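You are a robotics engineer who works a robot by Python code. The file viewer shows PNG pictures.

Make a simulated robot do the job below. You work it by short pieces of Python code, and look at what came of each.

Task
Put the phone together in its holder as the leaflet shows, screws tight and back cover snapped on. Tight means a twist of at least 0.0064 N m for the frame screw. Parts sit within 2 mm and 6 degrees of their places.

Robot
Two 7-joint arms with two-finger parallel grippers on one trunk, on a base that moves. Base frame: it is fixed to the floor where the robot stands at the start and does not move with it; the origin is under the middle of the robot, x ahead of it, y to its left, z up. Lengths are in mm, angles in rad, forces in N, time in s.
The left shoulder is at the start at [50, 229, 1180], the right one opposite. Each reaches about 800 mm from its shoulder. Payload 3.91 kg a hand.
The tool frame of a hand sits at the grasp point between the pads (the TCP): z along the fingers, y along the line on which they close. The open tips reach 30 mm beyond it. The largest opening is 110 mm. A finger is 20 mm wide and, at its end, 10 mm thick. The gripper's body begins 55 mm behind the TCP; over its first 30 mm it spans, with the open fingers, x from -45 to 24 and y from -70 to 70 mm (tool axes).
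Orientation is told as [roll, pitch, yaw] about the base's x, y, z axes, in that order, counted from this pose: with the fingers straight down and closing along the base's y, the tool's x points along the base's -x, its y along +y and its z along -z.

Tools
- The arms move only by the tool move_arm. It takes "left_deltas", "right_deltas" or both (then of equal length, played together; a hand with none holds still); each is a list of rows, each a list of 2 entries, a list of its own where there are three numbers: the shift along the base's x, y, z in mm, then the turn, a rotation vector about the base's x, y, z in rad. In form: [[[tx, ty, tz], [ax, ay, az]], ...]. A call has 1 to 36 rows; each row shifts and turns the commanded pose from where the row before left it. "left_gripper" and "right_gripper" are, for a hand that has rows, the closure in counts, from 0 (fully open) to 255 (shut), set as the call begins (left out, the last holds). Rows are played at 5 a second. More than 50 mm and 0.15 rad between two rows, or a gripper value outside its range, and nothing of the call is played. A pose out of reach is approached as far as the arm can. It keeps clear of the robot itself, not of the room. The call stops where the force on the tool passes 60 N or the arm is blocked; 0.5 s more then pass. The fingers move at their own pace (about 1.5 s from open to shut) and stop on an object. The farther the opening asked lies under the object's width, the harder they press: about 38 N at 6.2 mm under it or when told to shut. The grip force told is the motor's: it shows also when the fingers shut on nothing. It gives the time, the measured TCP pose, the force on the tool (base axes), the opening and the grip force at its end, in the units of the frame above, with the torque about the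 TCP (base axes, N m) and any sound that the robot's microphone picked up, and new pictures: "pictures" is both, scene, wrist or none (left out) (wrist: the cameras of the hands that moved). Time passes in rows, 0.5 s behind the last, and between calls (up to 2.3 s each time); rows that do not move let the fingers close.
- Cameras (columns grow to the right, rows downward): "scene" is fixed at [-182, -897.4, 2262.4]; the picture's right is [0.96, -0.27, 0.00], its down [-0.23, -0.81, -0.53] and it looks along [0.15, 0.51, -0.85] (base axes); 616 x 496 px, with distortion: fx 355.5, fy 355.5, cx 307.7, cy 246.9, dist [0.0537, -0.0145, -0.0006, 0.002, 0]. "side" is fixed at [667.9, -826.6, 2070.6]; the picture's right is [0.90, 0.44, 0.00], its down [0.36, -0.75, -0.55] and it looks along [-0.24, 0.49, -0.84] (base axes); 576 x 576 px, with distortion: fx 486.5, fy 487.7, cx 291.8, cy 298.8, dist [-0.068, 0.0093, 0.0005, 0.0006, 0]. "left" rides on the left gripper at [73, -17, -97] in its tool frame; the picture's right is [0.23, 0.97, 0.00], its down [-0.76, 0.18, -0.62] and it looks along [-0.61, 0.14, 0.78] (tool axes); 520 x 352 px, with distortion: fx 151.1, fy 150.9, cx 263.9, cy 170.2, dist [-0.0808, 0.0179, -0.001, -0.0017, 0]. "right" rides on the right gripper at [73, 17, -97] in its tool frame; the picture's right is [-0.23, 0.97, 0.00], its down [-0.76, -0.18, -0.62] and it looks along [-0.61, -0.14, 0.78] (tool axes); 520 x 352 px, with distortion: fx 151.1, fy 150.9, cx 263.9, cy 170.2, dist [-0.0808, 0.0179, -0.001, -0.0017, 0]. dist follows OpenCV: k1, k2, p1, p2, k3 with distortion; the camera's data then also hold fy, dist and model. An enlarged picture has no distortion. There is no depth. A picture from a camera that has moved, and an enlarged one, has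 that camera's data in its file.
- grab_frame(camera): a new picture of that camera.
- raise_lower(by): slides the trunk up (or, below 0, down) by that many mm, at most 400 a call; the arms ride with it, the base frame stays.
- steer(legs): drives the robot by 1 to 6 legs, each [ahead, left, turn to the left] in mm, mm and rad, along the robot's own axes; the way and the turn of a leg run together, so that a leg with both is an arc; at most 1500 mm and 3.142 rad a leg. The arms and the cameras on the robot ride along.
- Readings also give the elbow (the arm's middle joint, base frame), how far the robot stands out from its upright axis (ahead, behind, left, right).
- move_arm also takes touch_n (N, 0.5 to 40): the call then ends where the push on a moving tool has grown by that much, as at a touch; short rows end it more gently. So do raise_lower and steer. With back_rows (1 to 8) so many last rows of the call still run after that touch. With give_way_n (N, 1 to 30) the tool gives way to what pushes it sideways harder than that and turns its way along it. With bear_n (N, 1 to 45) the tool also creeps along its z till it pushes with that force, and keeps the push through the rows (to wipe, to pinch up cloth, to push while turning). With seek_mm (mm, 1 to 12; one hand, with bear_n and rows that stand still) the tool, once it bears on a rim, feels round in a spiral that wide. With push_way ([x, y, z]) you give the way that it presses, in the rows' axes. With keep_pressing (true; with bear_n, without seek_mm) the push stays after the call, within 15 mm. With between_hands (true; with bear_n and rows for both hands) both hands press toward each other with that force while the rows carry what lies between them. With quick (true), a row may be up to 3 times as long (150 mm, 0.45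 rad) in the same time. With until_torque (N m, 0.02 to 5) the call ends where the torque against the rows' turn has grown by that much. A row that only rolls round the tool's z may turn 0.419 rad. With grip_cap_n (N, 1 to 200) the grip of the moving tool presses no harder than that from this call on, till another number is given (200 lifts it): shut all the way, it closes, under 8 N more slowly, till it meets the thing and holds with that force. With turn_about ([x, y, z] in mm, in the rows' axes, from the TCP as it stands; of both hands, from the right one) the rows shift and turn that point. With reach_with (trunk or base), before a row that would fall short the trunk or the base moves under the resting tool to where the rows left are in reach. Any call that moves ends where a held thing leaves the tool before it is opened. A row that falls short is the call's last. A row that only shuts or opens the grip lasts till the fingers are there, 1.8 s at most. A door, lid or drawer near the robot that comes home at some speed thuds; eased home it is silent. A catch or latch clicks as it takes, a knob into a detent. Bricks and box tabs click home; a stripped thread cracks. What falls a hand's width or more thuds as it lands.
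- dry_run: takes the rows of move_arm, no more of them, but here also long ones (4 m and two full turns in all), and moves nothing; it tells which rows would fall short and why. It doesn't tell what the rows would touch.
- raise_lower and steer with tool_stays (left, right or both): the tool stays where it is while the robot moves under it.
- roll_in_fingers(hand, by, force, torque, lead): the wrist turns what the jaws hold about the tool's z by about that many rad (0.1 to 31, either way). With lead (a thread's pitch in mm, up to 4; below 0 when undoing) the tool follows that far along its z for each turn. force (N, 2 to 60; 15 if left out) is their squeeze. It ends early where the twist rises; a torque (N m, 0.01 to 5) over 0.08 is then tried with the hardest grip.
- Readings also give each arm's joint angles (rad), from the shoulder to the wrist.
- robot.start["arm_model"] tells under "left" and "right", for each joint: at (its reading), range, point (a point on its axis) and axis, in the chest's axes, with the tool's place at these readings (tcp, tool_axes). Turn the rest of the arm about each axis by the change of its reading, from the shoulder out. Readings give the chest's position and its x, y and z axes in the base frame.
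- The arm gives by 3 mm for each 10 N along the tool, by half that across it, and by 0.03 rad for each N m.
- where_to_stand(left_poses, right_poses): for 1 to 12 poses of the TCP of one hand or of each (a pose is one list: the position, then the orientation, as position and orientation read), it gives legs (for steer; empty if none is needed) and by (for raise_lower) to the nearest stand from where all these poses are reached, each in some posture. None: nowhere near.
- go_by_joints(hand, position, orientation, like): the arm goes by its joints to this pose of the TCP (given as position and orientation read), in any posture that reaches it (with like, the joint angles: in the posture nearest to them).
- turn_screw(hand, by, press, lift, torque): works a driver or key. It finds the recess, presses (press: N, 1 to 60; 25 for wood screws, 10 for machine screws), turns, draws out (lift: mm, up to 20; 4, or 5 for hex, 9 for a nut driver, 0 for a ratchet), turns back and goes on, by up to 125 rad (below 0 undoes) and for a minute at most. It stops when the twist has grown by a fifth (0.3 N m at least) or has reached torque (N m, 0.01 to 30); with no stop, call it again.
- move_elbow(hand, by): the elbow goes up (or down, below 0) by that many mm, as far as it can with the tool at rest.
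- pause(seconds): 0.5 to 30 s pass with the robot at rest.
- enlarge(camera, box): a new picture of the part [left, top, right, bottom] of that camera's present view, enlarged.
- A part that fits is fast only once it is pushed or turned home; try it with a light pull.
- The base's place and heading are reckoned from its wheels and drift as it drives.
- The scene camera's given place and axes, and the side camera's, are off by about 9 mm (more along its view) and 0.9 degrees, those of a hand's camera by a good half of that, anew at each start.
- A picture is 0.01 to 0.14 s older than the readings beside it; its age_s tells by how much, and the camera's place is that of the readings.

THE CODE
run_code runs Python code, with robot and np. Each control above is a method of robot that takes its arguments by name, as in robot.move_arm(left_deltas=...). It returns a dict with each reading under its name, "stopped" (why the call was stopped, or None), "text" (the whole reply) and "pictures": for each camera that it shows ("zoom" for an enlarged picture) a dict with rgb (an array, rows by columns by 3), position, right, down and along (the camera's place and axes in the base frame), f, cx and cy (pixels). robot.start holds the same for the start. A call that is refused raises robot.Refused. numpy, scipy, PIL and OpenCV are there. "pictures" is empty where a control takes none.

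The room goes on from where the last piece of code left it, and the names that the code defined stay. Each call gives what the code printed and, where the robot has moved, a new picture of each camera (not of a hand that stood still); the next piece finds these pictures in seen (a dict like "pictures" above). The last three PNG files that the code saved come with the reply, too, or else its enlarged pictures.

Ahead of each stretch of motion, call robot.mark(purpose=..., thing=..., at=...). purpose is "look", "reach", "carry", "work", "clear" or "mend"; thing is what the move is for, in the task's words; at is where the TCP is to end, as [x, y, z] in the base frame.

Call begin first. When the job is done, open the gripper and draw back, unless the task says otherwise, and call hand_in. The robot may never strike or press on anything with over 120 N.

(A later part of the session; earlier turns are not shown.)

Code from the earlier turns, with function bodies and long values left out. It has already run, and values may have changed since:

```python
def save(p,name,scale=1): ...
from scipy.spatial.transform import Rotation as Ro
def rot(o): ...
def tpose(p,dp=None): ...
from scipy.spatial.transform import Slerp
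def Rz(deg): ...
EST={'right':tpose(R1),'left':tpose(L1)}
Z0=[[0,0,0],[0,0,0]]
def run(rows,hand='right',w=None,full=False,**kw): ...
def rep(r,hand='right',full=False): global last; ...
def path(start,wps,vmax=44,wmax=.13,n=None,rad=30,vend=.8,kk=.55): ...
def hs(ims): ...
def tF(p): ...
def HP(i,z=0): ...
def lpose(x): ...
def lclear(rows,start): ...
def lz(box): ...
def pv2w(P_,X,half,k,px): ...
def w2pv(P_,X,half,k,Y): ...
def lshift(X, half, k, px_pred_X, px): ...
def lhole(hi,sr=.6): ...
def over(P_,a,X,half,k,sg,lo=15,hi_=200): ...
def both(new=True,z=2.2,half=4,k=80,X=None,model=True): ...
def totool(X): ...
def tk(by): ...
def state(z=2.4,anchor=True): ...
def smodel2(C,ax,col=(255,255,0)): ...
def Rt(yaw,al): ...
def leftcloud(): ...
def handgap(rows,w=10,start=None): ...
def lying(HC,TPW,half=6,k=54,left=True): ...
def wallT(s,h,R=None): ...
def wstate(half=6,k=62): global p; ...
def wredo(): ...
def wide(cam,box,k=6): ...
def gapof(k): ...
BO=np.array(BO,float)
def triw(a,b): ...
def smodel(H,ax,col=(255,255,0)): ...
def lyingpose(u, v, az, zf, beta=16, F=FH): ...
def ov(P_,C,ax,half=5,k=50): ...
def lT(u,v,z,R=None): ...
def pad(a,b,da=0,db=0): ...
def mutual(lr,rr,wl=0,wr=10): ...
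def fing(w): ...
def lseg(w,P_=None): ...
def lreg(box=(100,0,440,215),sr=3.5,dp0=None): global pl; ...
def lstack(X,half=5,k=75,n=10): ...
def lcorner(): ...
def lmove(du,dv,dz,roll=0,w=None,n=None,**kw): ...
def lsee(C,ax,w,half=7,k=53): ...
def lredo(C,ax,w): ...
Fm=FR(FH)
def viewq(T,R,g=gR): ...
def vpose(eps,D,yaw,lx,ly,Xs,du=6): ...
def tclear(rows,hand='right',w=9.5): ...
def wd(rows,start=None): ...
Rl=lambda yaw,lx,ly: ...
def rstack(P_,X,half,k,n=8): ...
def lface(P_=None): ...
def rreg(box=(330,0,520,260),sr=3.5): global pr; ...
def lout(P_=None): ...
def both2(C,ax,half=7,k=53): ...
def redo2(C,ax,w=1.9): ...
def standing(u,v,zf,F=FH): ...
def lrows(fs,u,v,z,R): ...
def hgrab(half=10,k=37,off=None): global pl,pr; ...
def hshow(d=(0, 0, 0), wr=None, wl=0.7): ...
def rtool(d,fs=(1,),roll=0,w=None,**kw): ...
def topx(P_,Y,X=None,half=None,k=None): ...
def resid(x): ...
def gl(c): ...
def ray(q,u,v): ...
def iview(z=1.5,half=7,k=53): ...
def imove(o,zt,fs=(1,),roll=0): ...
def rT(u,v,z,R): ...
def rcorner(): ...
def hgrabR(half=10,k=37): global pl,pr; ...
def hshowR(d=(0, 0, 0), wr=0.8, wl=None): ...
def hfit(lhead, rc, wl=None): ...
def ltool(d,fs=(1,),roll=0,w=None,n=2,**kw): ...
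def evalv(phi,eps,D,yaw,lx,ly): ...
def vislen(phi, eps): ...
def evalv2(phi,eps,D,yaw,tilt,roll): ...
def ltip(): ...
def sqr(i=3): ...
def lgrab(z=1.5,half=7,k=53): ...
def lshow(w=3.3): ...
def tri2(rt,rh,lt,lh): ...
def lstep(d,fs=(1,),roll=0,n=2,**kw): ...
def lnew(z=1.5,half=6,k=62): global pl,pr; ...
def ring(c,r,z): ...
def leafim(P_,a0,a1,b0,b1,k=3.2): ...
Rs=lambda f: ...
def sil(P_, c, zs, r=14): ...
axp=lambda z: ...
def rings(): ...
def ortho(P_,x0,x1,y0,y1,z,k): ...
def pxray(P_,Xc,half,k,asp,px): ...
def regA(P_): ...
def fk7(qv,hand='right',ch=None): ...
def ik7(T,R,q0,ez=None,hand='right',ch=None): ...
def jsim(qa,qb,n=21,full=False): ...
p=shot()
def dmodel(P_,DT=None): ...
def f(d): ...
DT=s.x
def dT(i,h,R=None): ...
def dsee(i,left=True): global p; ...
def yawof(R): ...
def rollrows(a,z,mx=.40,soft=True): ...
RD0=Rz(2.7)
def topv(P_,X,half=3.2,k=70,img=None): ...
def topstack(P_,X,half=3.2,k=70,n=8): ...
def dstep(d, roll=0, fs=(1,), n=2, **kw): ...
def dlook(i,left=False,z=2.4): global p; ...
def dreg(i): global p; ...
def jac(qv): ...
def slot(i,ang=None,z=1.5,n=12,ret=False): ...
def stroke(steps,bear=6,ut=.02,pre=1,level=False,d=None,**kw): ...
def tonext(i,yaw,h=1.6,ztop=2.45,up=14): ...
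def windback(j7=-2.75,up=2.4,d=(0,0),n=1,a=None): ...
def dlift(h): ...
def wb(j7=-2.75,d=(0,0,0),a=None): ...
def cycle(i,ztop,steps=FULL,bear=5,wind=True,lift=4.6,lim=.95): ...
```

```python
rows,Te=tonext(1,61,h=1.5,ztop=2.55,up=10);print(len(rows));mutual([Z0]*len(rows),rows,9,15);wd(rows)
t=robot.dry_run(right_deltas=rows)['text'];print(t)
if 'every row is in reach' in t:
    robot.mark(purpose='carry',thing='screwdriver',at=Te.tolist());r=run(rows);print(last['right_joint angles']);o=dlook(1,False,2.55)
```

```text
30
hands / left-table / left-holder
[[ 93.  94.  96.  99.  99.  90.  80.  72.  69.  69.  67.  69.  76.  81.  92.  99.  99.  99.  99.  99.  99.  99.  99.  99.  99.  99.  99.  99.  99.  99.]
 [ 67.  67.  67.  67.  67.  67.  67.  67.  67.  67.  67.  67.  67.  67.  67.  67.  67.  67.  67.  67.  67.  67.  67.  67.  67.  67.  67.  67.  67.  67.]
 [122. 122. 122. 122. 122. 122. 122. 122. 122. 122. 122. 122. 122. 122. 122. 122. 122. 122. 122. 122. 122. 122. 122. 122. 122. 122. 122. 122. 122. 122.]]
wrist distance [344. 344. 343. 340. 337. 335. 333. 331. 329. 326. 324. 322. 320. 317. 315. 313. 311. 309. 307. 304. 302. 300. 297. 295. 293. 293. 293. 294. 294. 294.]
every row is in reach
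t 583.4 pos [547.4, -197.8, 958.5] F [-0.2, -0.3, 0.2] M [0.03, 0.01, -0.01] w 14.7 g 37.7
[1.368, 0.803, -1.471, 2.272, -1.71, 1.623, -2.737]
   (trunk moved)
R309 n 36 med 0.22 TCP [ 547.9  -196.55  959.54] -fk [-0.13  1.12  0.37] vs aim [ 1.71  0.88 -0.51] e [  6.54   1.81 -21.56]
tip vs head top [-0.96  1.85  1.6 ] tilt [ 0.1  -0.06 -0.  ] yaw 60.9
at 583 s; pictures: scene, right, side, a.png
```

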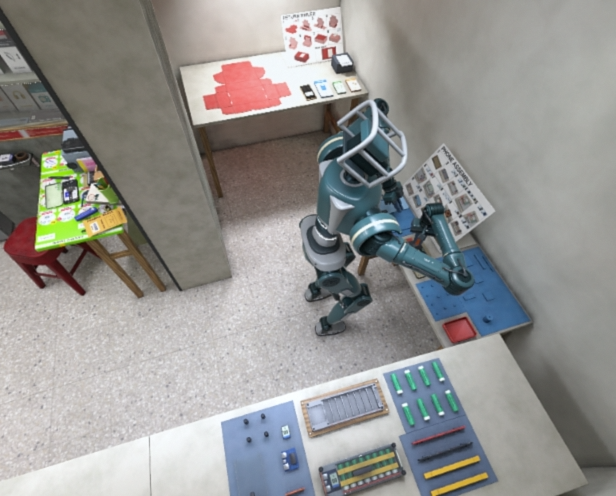

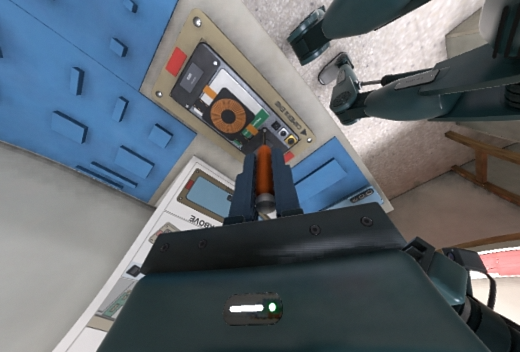

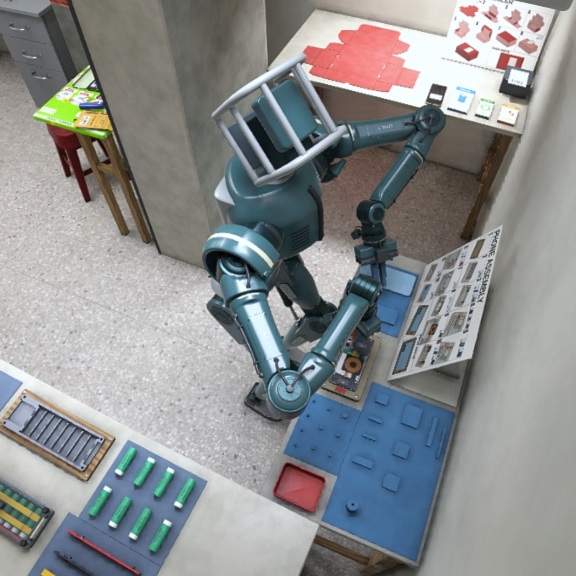

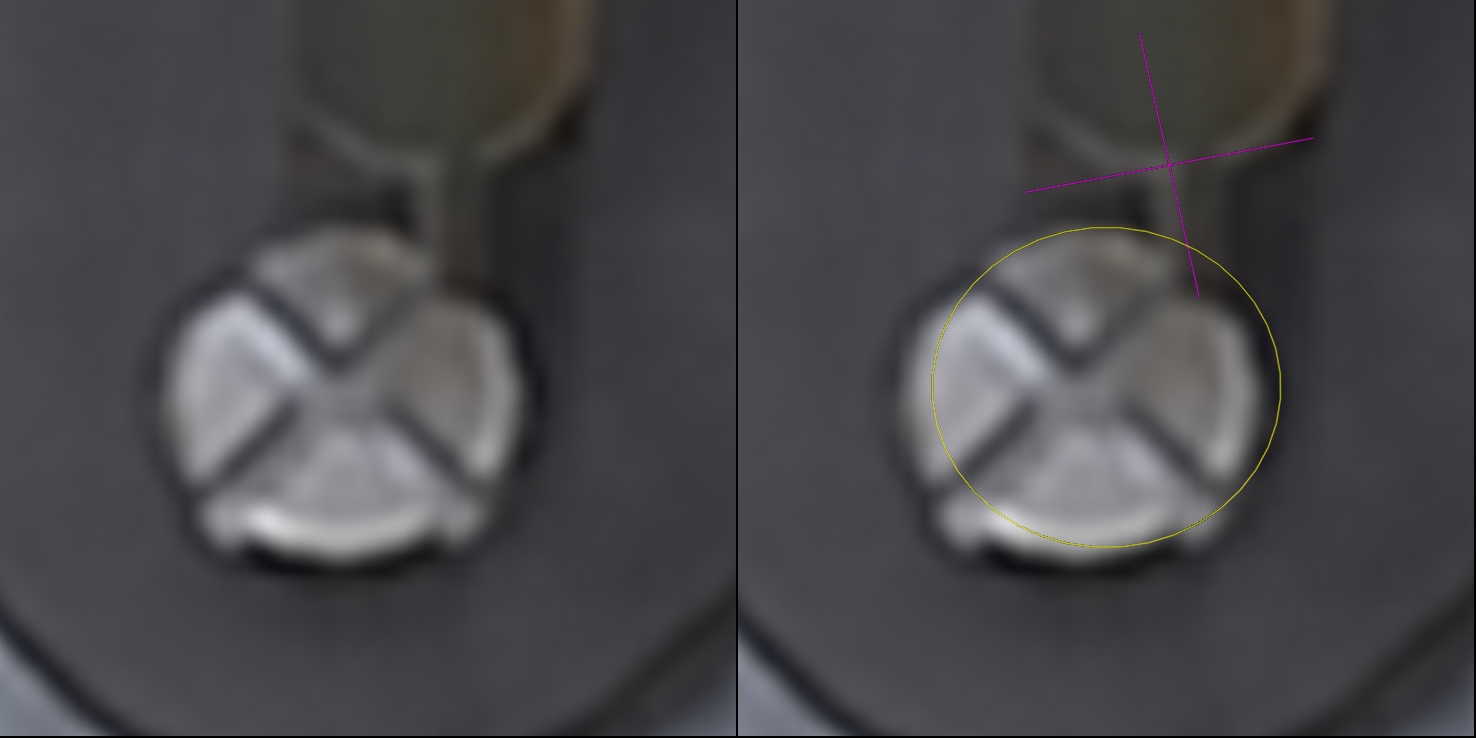

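```python
BO=np.array(BO,float);BO[1]+=[-.08,-.2]
robot.mark(purpose='work',thing='frame screw',at=dT(1,-1,RD0).tolist())
r=dstep([.55,-1.55,-.5],0,(.65,.35),n=1);o=cycle(1,2.5,wind=False)
```

```text
t 584.1 pos [545.4, -198.8, 958.8] F [0.7, 0.0, 0.0] M [0.0, 0.0, 0.0] w 14.7 g 38.4
R310 n 35 med 0.17 TCP [ 546.18 -198.46  959.3 ] -fk [-0.13  0.32 -0.19] vs aim [ 0.3  -0.04  1.3 ] e [  6.34   0.53 -21.3 ]
tip vs hole [0.96 0.31 3.81] yaw 60.8
blade angle 58.1 mod 90 -31.9
at 584 s; pictures: scene, side, a.png
```

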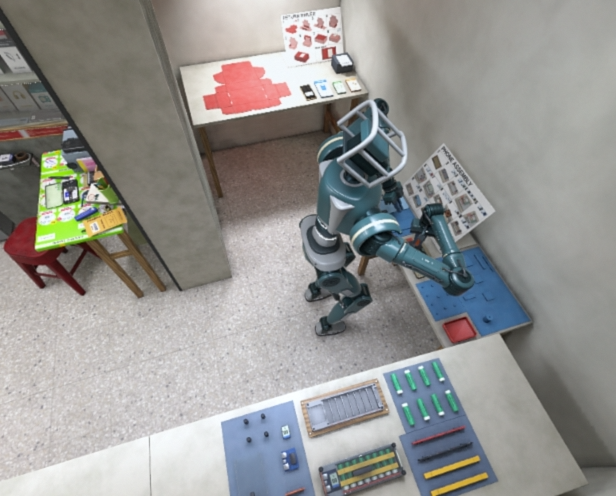

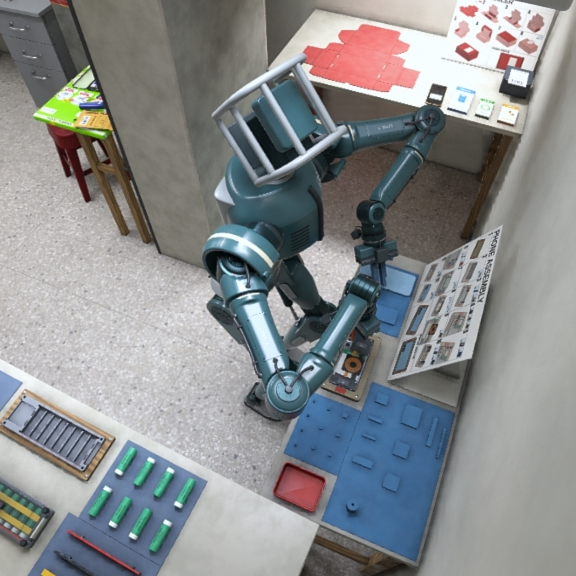

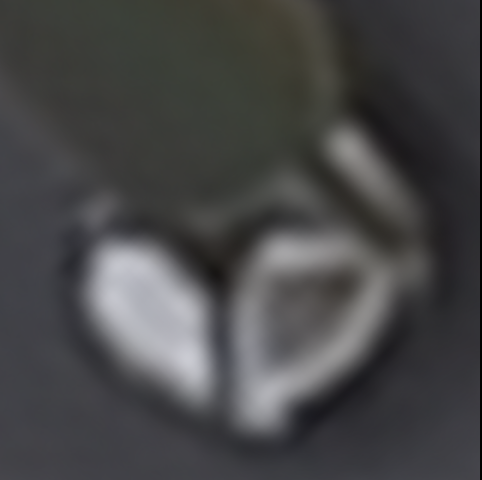

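```python
o=cycle(1,2.5,wind=False,lim=1.15)
```

```text
R311 n 35 med 0.17 TCP [ 546.17 -198.46  959.29] -fk [-0.07  0.16 -0.1 ] vs aim [ 0.3  -0.03  1.29] e [  6.33   0.53 -21.31]
tip vs hole [0.96 0.32 3.8 ] yaw 60.8
blade angle 58.1 mod 90 -31.9
t 588.4 pos [545.4, -199.0, 957.6] F [0.1, 0.0, 4.5] M [0.08, -0.08, 0.0] w 14.7 g 38.0
j7 2.702 rows 19
R312 n 55 med 0.17 TCP [ 545.53 -198.22  957.85] -fk [ 0.04 -0.12  0.14] vs aim [0.13 0.78 0.25] e [  5.69   0.77 -22.75]
tip vs hole [0.54 0.92 2.37] yaw 106.2
blade angle 103.5 mod 90 13.5
t 589.1 pos [544.5, -199.6, 959.3] F [0.3, 0.0, -0.7] M [0.01, 0.03, -0.02] w 14.7 g 38.0
R313 n 53 med 0.17 TCP [ 544.86 -199.55  960.14] -fk [ 0.28 -0.32  0.16] vs aim [-0.54 -0.55 -2.06] e [  5.02  -0.56 -25.07]
tip vs hole [ 2.09 -0.52  4.65] yaw 106.1
blade angle 103.4 mod 90 13.4
at 589 s; pictures: scene, right, side, a.png
```

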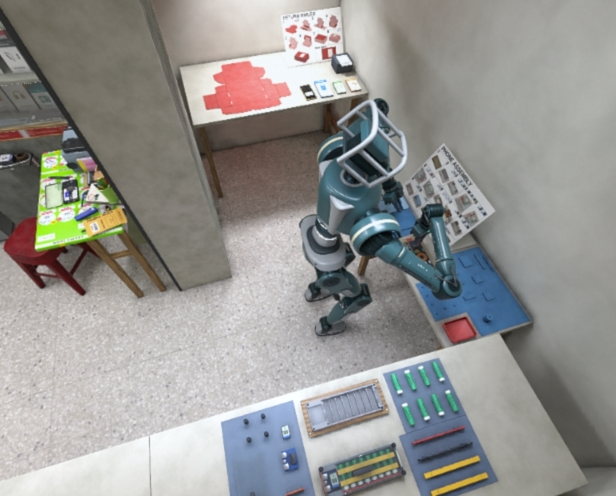

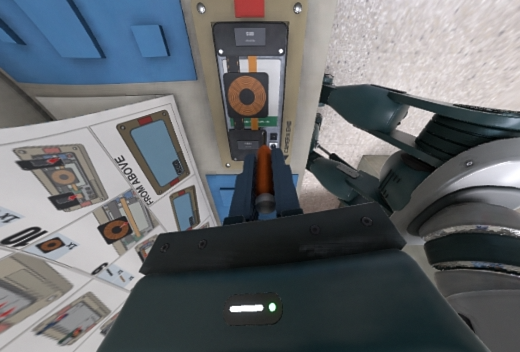

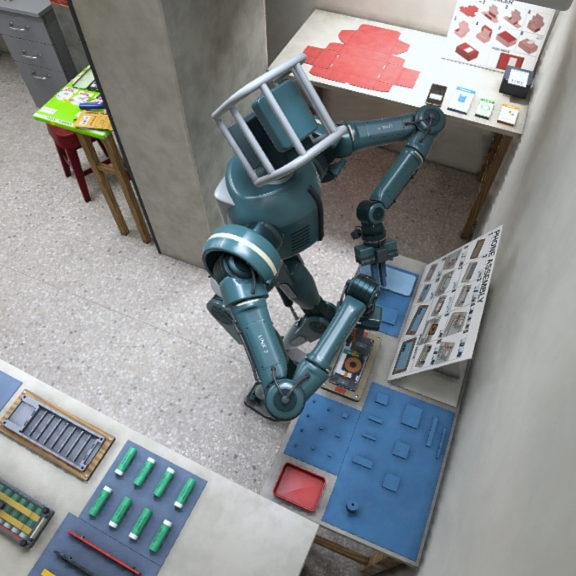

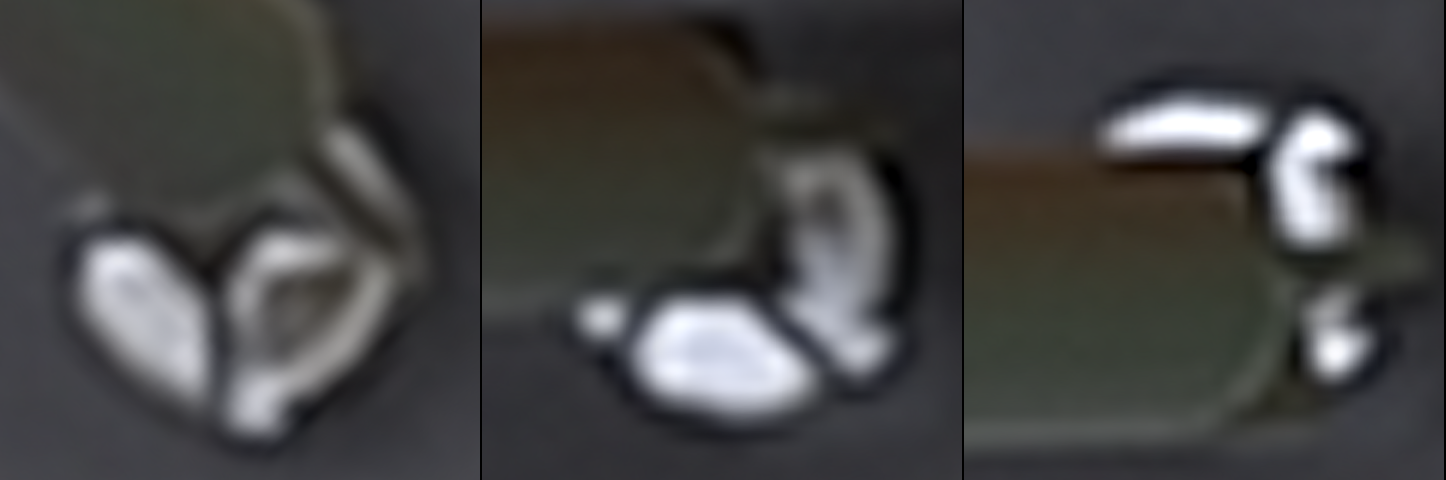

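```python
wb(d=(-1.0,-.1,-.6));o=cycle(1,2.3,wind=False,lim=1.1,lift=4.3)
```

```text
t 592.7 pos [545.8, -199.4, 959.2] F [0.2, 0.0, -1.0] M [-0.01, 0.0, 0.01] w 14.7 g 38.1
j7 -2.705
R314 n 33 med 0.20 TCP [ 546.36 -197.89  959.15] -fk [-0.    0.17 -1.03] vs aim [ 0.56  1.51 -0.05] e [  6.52   1.09 -26.06]
tip vs hole [ 0.37 -0.04  3.66] yaw 58.7
blade angle 56.0 mod 90 -34.0
t 596.9 pos [543.9, -197.5, 958.3] F [-0.6, -1.0, 5.4] M [-0.05, 0.01, -0.01] w 14.7 g 37.7
j7 2.754 rows 19
R315 n 55 med 0.20 TCP [ 545.1  -197.07  957.51] -fk [-0.41  0.16 -0.42] vs aim [ 1.2   0.43 -0.79] e [  5.26   1.92 -27.7 ]
tip vs hole [0.08 0.07 2.02] yaw 104.0
blade angle 101.3 mod 90 11.3
t 597.6 pos [544.1, -197.6, 959.0] F [-0.4, 0.8, 0.0] M [0.01, 0.0, 0.03] w 14.7 g 38.2
   (estimate reset to the reading)
R316 n 57 med 0.19 TCP [ 544.39 -196.96  959.85] -fk [-0.08  0.26  1.96] vs aim [0.29 0.64 0.85] e [  4.55   2.02 -29.66]
tip vs hole [ 0.02 -0.66  4.37] yaw 103.7
blade angle 101.0 mod 90 11.0
at 598 s; pictures: scene, side, a.png
```

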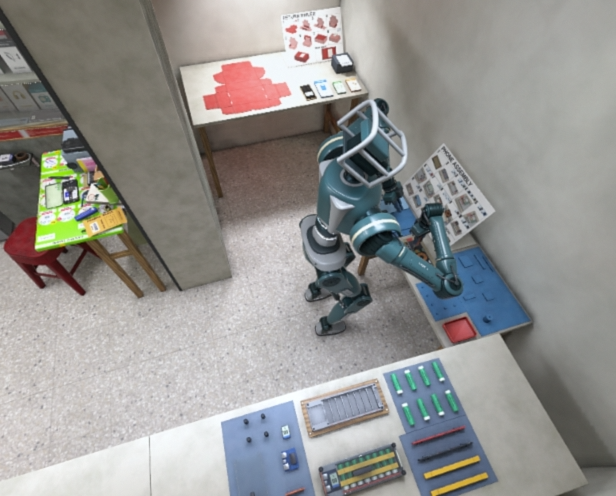

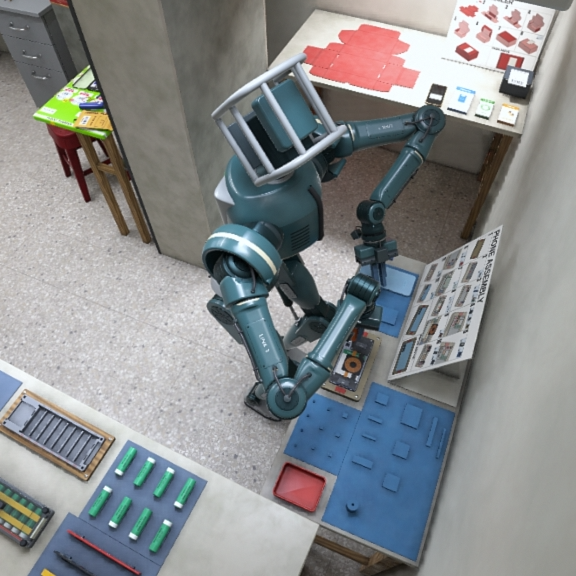

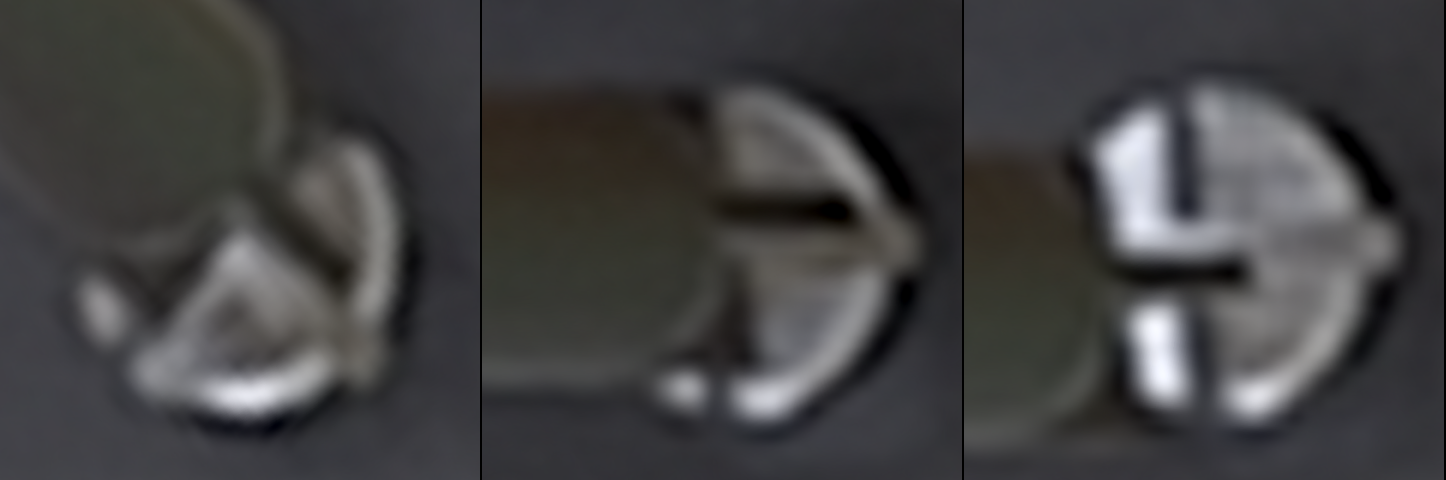

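```python
wb(d=(.1,0,-.8));o=cycle(1,2.0,wind=False,lim=1.1,lift=4.0)
```

```text
t 601.3 pos [544.4, -197.0, 957.2] F [-0.3, -0.9, -0.8] M [0.0, -0.02, 0.0] w 14.7 g 37.7
j7 -2.721
R317 n 34 med 0.18 TCP [ 545.7  -197.    958.68] -fk [ 0.05 -0.63 -0.67] vs aim [ 1.3  -0.    1.48] e [  5.86   1.98 -30.83]
tip vs hole [-0.61 -0.42  3.19] yaw 60.1
blade angle 57.4 mod 90 -32.6
t 605.5 pos [543.9, -196.7, 957.7] F [0.1, -0.6, 5.4] M [-0.05, -0.01, -0.01] w 14.7 g 38.2
j7 2.73 rows 19
R318 n 55 med 0.18 TCP [ 544.98 -196.54  957.2 ] -fk [-0.32 -0.04 -0.1 ] vs aim [ 1.08  0.16 -0.5 ] e [  5.15   2.45 -32.3 ]
tip vs hole [-1.03 -0.17  1.71] yaw 105.2
blade angle 102.5 mod 90 12.5
t 606.3 pos [544.4, -197.3, 958.1] F [-0.1, 0.0, -0.3] M [0.0, 0.01, 0.0] w 14.7 g 37.8
   (estimate reset to the reading)
R319 n 56 med 0.20 TCP [ 544.85 -196.54  958.64] -fk [ 0.67 -0.01 -1.69] vs aim [0.45 0.76 0.54] e [  5.01   2.45 -34.86]
tip vs hole [-1.03 -0.43  3.15] yaw 104.9
blade angle 102.2 mod 90 12.2
at 606 s; pictures: scene, side, a.png
```

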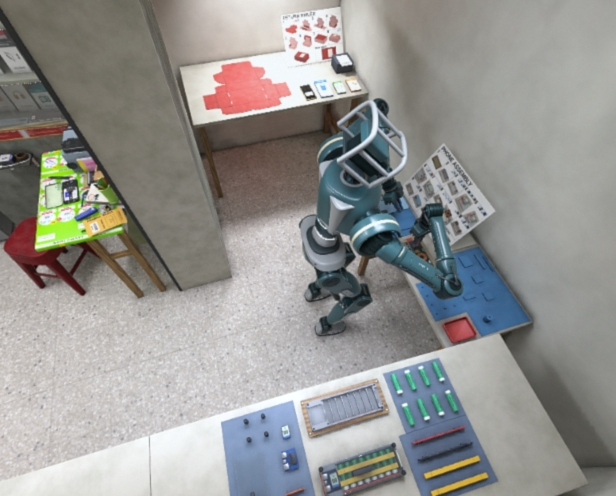

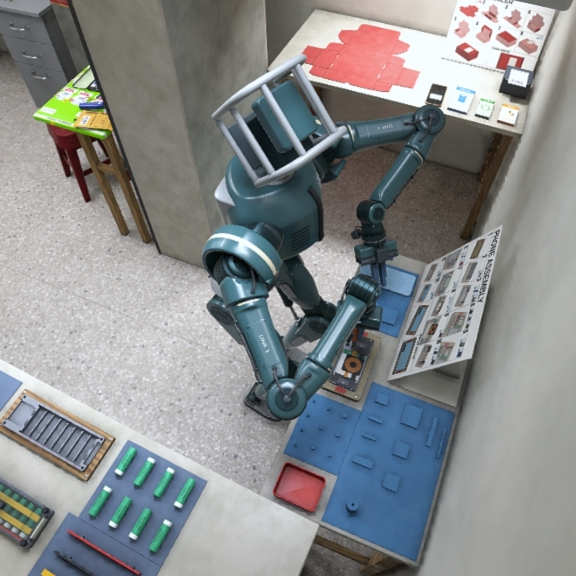

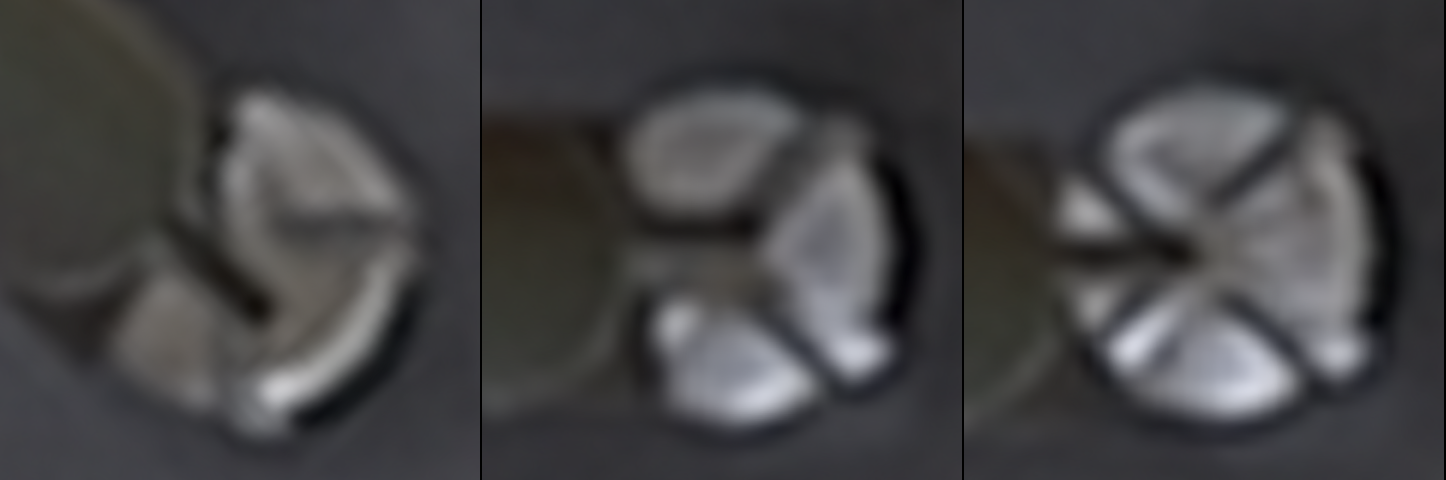

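```python
wb(a=np.radians(195),d=(.6,.1,-.3));o=cycle(1,1.65,steps=[.1]+[.14]*8+[.1]*17,bear=10,wind=False,lift=0,lim=.85)
```

```text
t 609.0 pos [546.0, -199.0, 958.7] F [-1.1, -0.7, -0.4] M [0.02, -0.01, -0.01] w 14.7 g 38.2
j7 -0.642
R320 n 59 med 0.17 TCP [ 545.67 -199.15  959.  ] -fk [-0.41  0.05  3.  ] vs aim [-0.33 -0.15  0.3 ] e [  5.84  -0.16 -34.5 ]
tip vs hole [-0.27  0.18  3.52] yaw -59.8
blade angle -62.5 mod 90 27.5
t 615.0 pos [544.8, -199.0, 957.8] F [-0.1, 0.5, 0.5] M [0.04, -0.03, -0.02] w 14.7 g 37.8 STOP stopped in row 24 (right hand): the torque grew by the amount asked; the commanded pose is now the measured one
    ['stopped in row 24 (right hand): the torque grew by the amount asked; the commanded pose is now the measured one']
j7 1.731 rows 28
R321 n 34 med 0.28 TCP [ 544.07 -197.31  956.85] -fk [-0.01  0.27  1.21] vs aim [-0.73  1.69 -0.95] e [  4.23   1.67 -36.65]
tip vs hole [0.04 0.08 1.37] yaw 163.6
blade angle 160.9 mod 90 -19.1
at 615 s; pictures: scene, right, side, a.png
```

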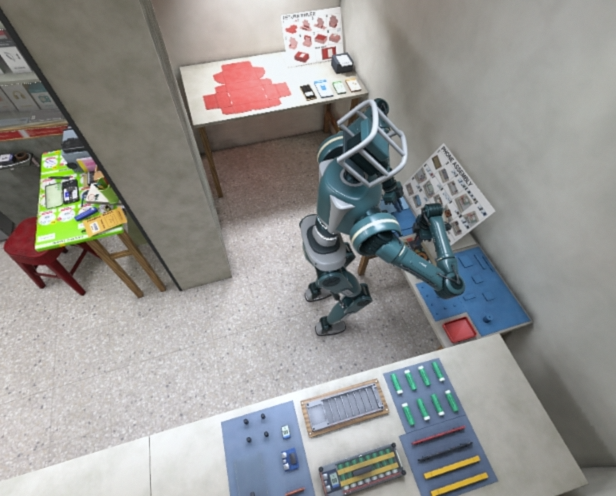

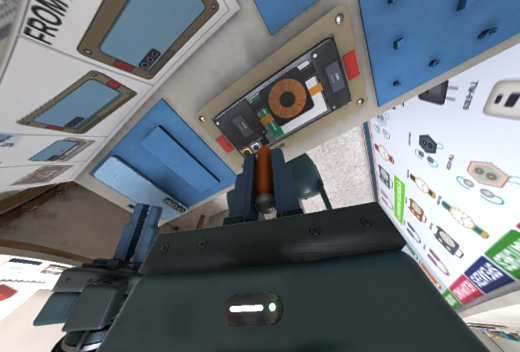

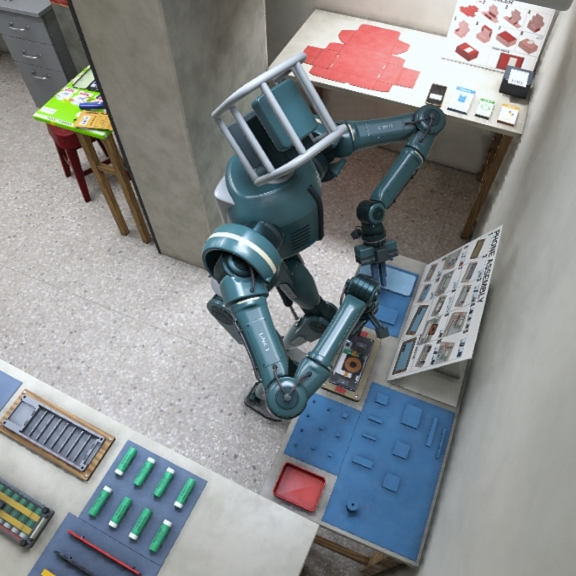

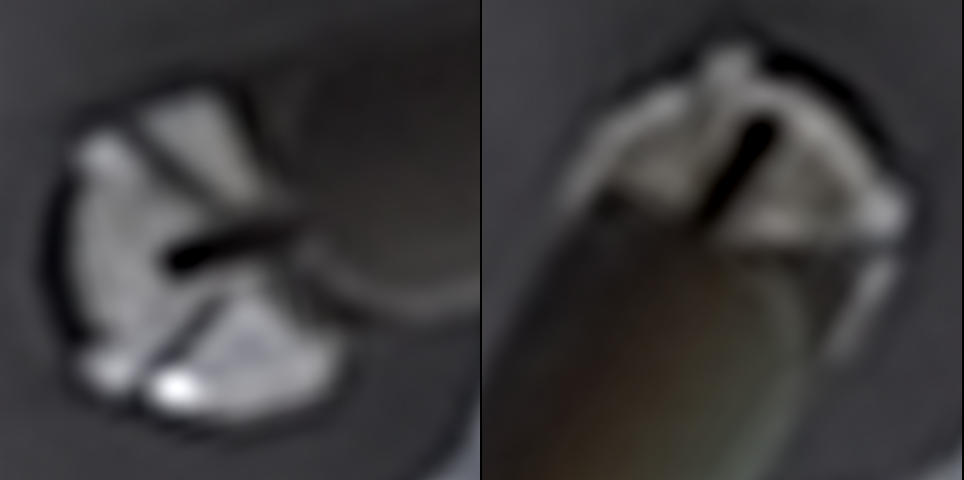

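```python
a=slot(1,3,1.45,8,True);r=stroke([.035]*8,bear=10,pre=3);o=dreg(1);save(hs([a,slot(1,3,1.45,8,True)]),'a.png')
```

```text
blade angle 160.9 mod 90 -19.1
t 616.5 pos [544.7, -198.9, 957.8] F [-0.6, -0.9, 0.0] M [0.0, -0.02, 0.01] w 14.7 g 38.0 STOP stopped in row 5 (right hand): the torque grew by the amount asked; the commanded pose is now the measured one
    ['stopped in row 5 (right hand): the torque grew by the amount asked; the commanded pose is now the measured one']
j7 1.751 rows 11
R322 n 39 med 0.38 TCP [ 543.93 -197.24  956.98] -fk [ 0.36 -0.37  1.13] vs aim [-0.77  1.66 -0.82] e [  4.09   1.75 -36.53]
tip vs hole [0.17 0.07 1.5 ] yaw 162.6
blade angle 159.9 mod 90 -20.1
at 616 s; pictures: scene, side, a.png
```

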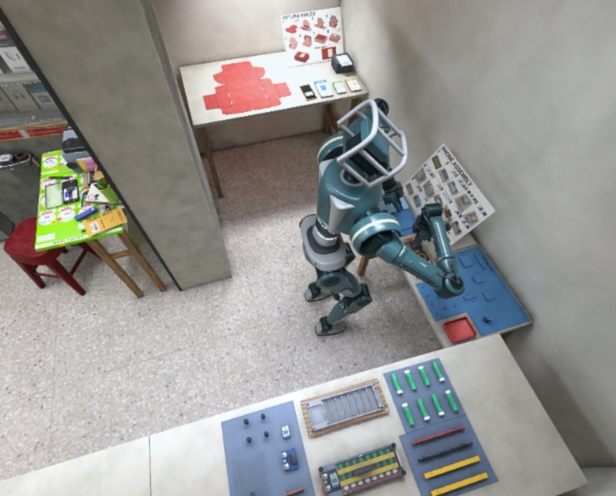

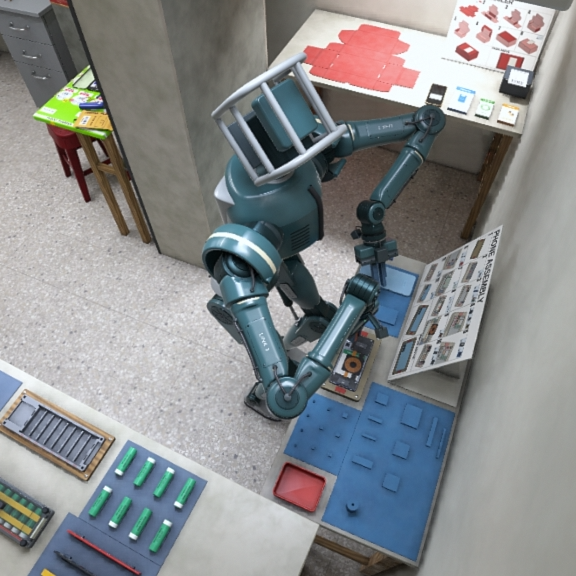

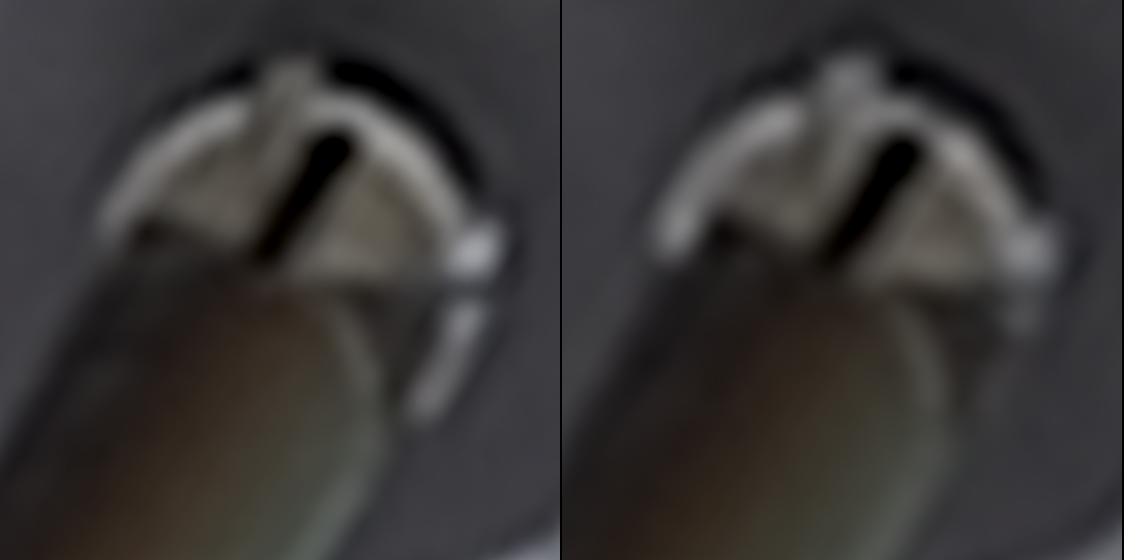

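```python
def tonext2(i,yaw,h=1.6,ztop=2.55,up=9,bias=(0,0)):
    T_,R_=tpose(p);y0=yawof(R_);dy=np.radians((yaw-y0)%360);z=rot(last['right_orientation'])[:,2];a1=max(0,dy-1.15)
    rows=[[[0,0,2.5],[0,0,0]],[[0,0,3.5],[0,0,0]]]+(rollrows(-a1,z,.41) if a1 else [])
    R1=Ro.from_rotvec(-a1*z).as_matrix()@R_;T1=T_+[0,0,6];Rn=Rz(yaw);Te=HP(i,ztop+h)-Rn@DT+Fm@[bias[0],bias[1],0]
    Rm=Slerp([0,1],Ro.from_matrix([R1,Rn]))
    rows+=path((T1,R1),[(T1+(Te-T1)*.3+[0,0,up*.6],Rm(.35).as_matrix()),(Te+(T1-Te)*.08+[0,0,up*.7],Rn),(Te,Rn)],vmax=22,wmax=.145,rad=15,n=1);EST['right']=(T_,R_);return rows,Te
rows,Te=tonext2(3,46,bias=(.2,-.8));print(len(rows));wd(rows)
t=robot.dry_run(right_deltas=rows)['text'];print(t)
print(robot.dry_run(right_deltas=[[np.sum([x[0] for x in rows],0).tolist(),[0,0,2.1]],[[0,0,0],[0,0,2.15]],[[0,0,-3],[0,0,-2.7]],[[0,0,0],[0,0,-2.8]]])['text'])
if 'every row is in reach' in t:
    robot.mark(purpose='carry',thing='screwdriver',at=Te.tolist());r=run(rows);print(last['right_joint angles']);o=dlook(3,False,2.55)
```

```text
25
wrist distance [290. 290. 290. 290. 290. 290. 290. 290. 290. 290. 290. 289. 287. 284. 280. 277. 274. 271. 269. 266. 266. 266. 266. 266. 266.]
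every row is in reach
every row is in reach
t 621.8 pos [530.8, -290.8, 959.3] F [-0.6, 0.1, -1.6] M [0.02, 0.0, 0.01] w 14.7 g 38.5
[1.319, 1.176, -1.438, 2.381, -1.71, 1.569, -2.744]
R323 n 34 med 0.19 TCP [ 532.31 -289.79  959.01] -fk [ 0.92 -0.37  1.4 ] vs aim [ 0.64  0.23 -0.63] e [  4.73   1.98 -37.16]
tip vs head top [-0.25 -0.04  1.07] tilt [ 0.16 -0.05  0.  ] yaw 46.2
at 622 s; pictures: scene, right, side, a.png
```

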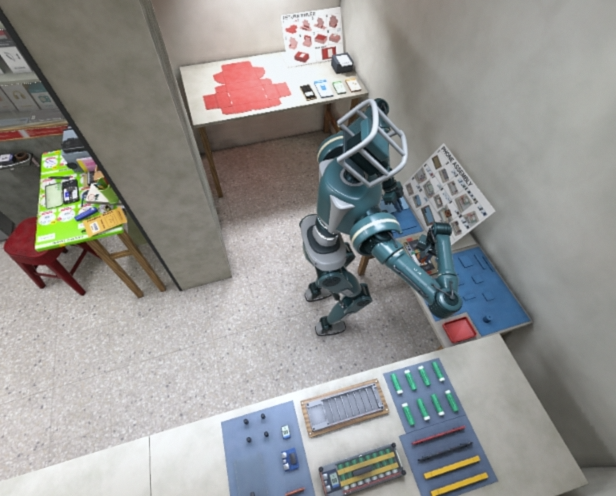

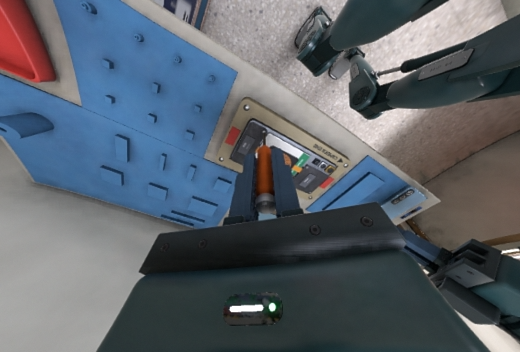

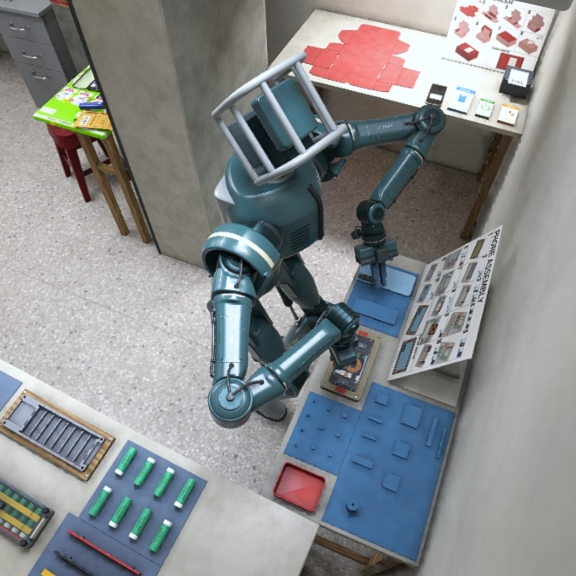

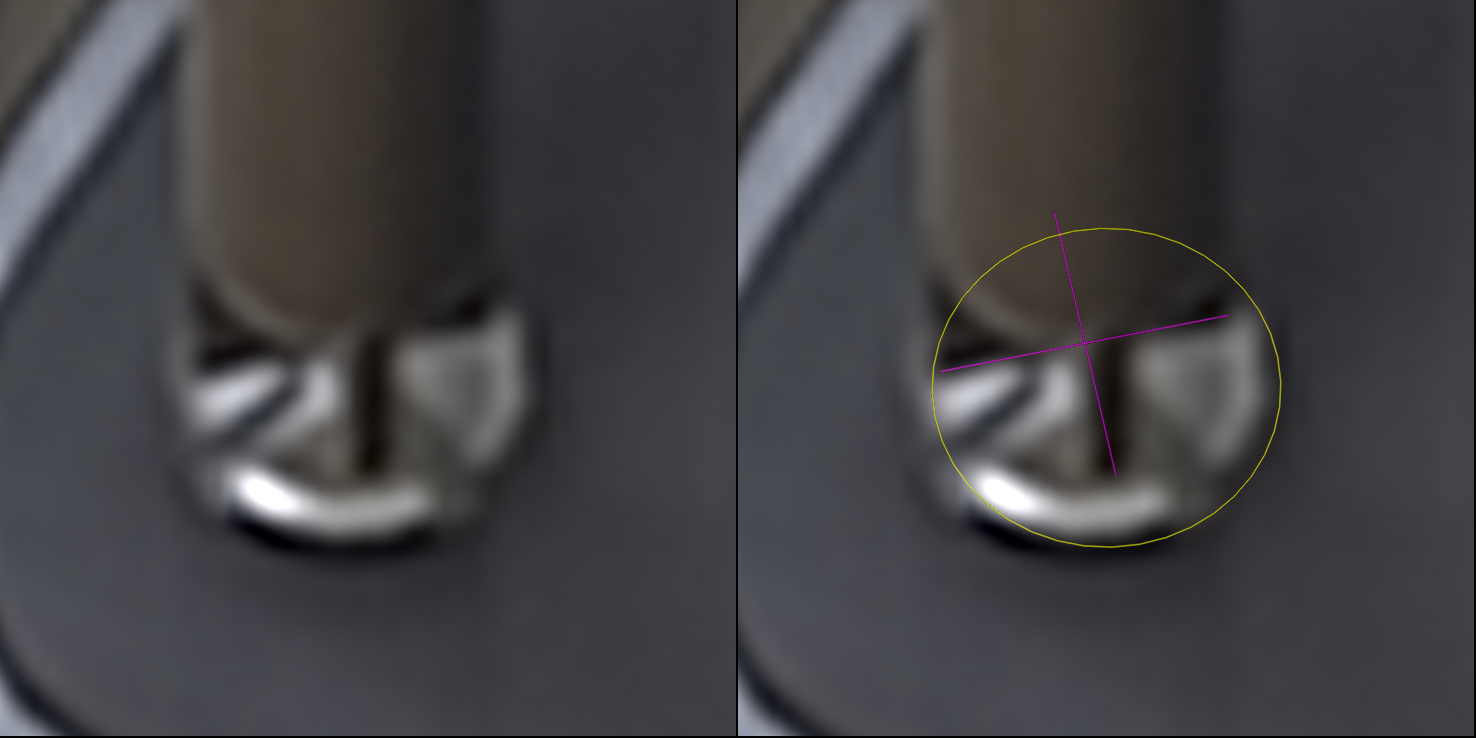

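```python
robot.mark(purpose='work',thing='frame screw',at=dT(3,-1,RD0).tolist())
o=cycle(3,2.55,wind=False,lim=1.0,lift=4.2)
```

```text
R324 n 34 med 0.19 TCP [ 532.31 -289.85  959.16] -fk [ 0.46 -0.25  0.86] vs aim [ 0.64  0.17 -0.47] e [  4.73   1.92 -37.  ]
tip vs hole [-0.15 -0.08  3.68] yaw 46.2
blade angle 43.5 mod 90 43.5
t 625.9 pos [530.7, -289.9, 957.8] F [-0.5, 0.4, 5.7] M [-0.02, 0.05, -0.02] w 14.7 g 37.9
j7 2.744 rows 19
R325 n 9 med 0.42 TCP [ 531.05 -289.62  957.64] -fk [-0.74  0.03  0.54] vs aim [ 0.35  0.28 -0.16] e [  3.47   2.15 -38.53]
tip vs hole [ 0.04 -0.22  2.15] yaw 90.9
blade angle 88.2 mod 90 -1.8
t 626.7 pos [529.5, -290.4, 959.8] F [-0.1, -0.5, -0.4] M [-0.03, -0.03, 0.04] w 14.7 g 38.2
R326 n 10 med 0.31 TCP [ 530.18 -289.38  960.01] -fk [-0.77  0.06 -0.02] vs aim [-0.52  0.52 -1.99] e [  2.6    2.39 -40.35]
tip vs hole [-0.21 -1.21  4.52] yaw 91.1
blade angle 88.4 mod 90 -1.6
at 627 s; pictures: scene, right, side, a.png
```

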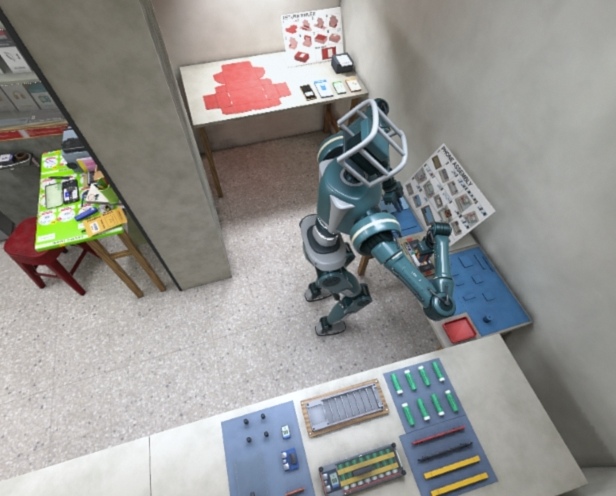

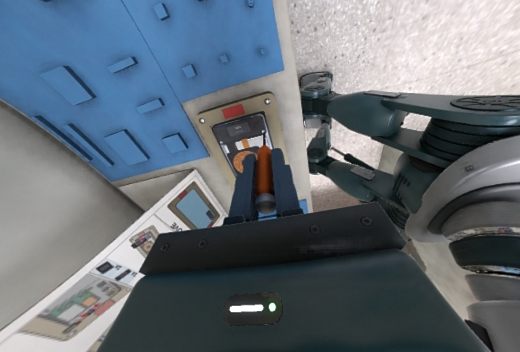

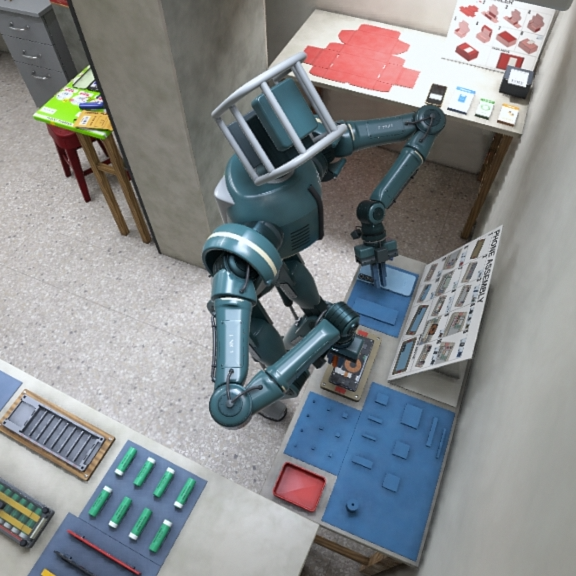

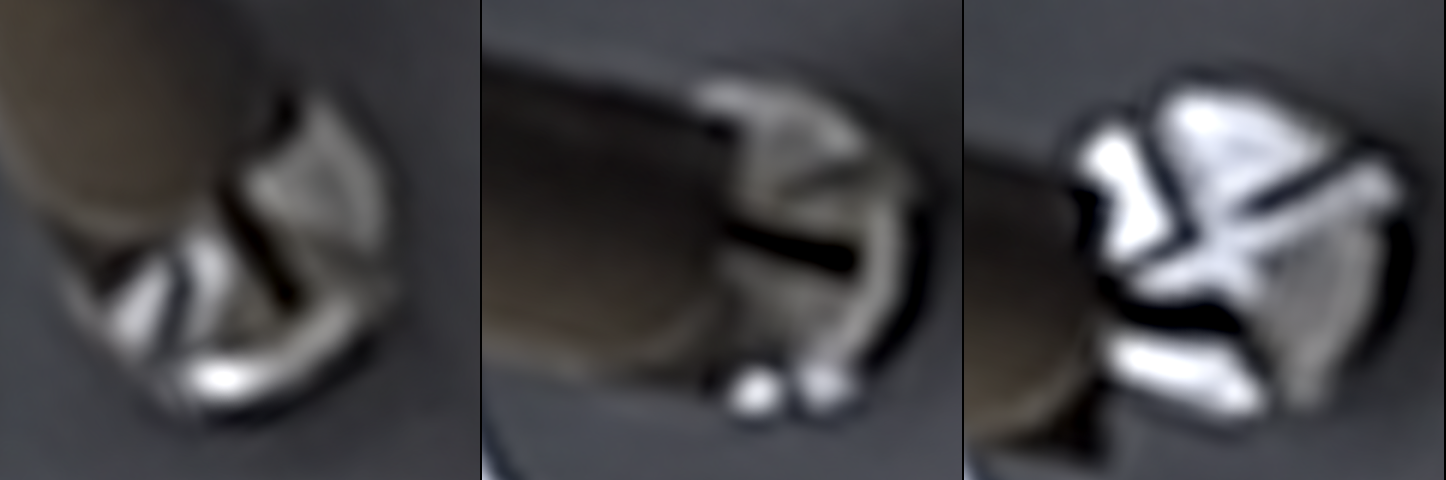

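```python
wb(d=(.1,.2,-.7));o=cycle(3,2.2,wind=False,lim=1.1,lift=4.0)
```

```text
t 630.2 pos [532.2, -288.7, 960.6] F [-0.7, -0.1, -0.8] M [0.03, -0.02, 0.0] w 14.7 g 38.0
j7 -2.737
R327 n 35 med 0.18 TCP [ 532.85 -288.75  960.44] -fk [-0.39 -0.06  0.1 ] vs aim [ 0.65 -0.05 -0.16] e [  5.27   3.02 -39.92]
tip vs hole [-0.63  0.04  4.97] yaw 45.6
blade angle 42.9 mod 90 42.9
t 634.4 pos [531.2, -289.4, 958.6] F [-0.2, -0.7, 6.9] M [-0.03, -0.02, -0.01] w 14.7 g 38.3
j7 2.73 rows 19
R328 n 7 med 0.94 TCP [ 532.12 -289.35  957.15] -fk [-0.32  0.48  0.15] vs aim [ 0.92  0.05 -1.45] e [  4.54   2.42 -43.22]
tip vs hole [-0.28  0.01  1.66] yaw 90.5
blade angle 87.8 mod 90 -2.2
t 635.0 pos [531.3, -290.5, 959.6] F [0.0, -0.4, -0.2] M [0.01, 0.02, 0.01] w 14.7 g 37.9
R329 n 9 med 0.36 TCP [ 531.49 -289.66  959.49] -fk [-0.36  0.01  0.13] vs aim [ 0.29 -0.26 -3.11] e [  3.91   2.11 -44.87]
tip vs hole [-0.08 -0.79  4.01] yaw 90.6
blade angle 87.9 mod 90 -2.1
at 635 s; pictures: scene, side, a.png
```

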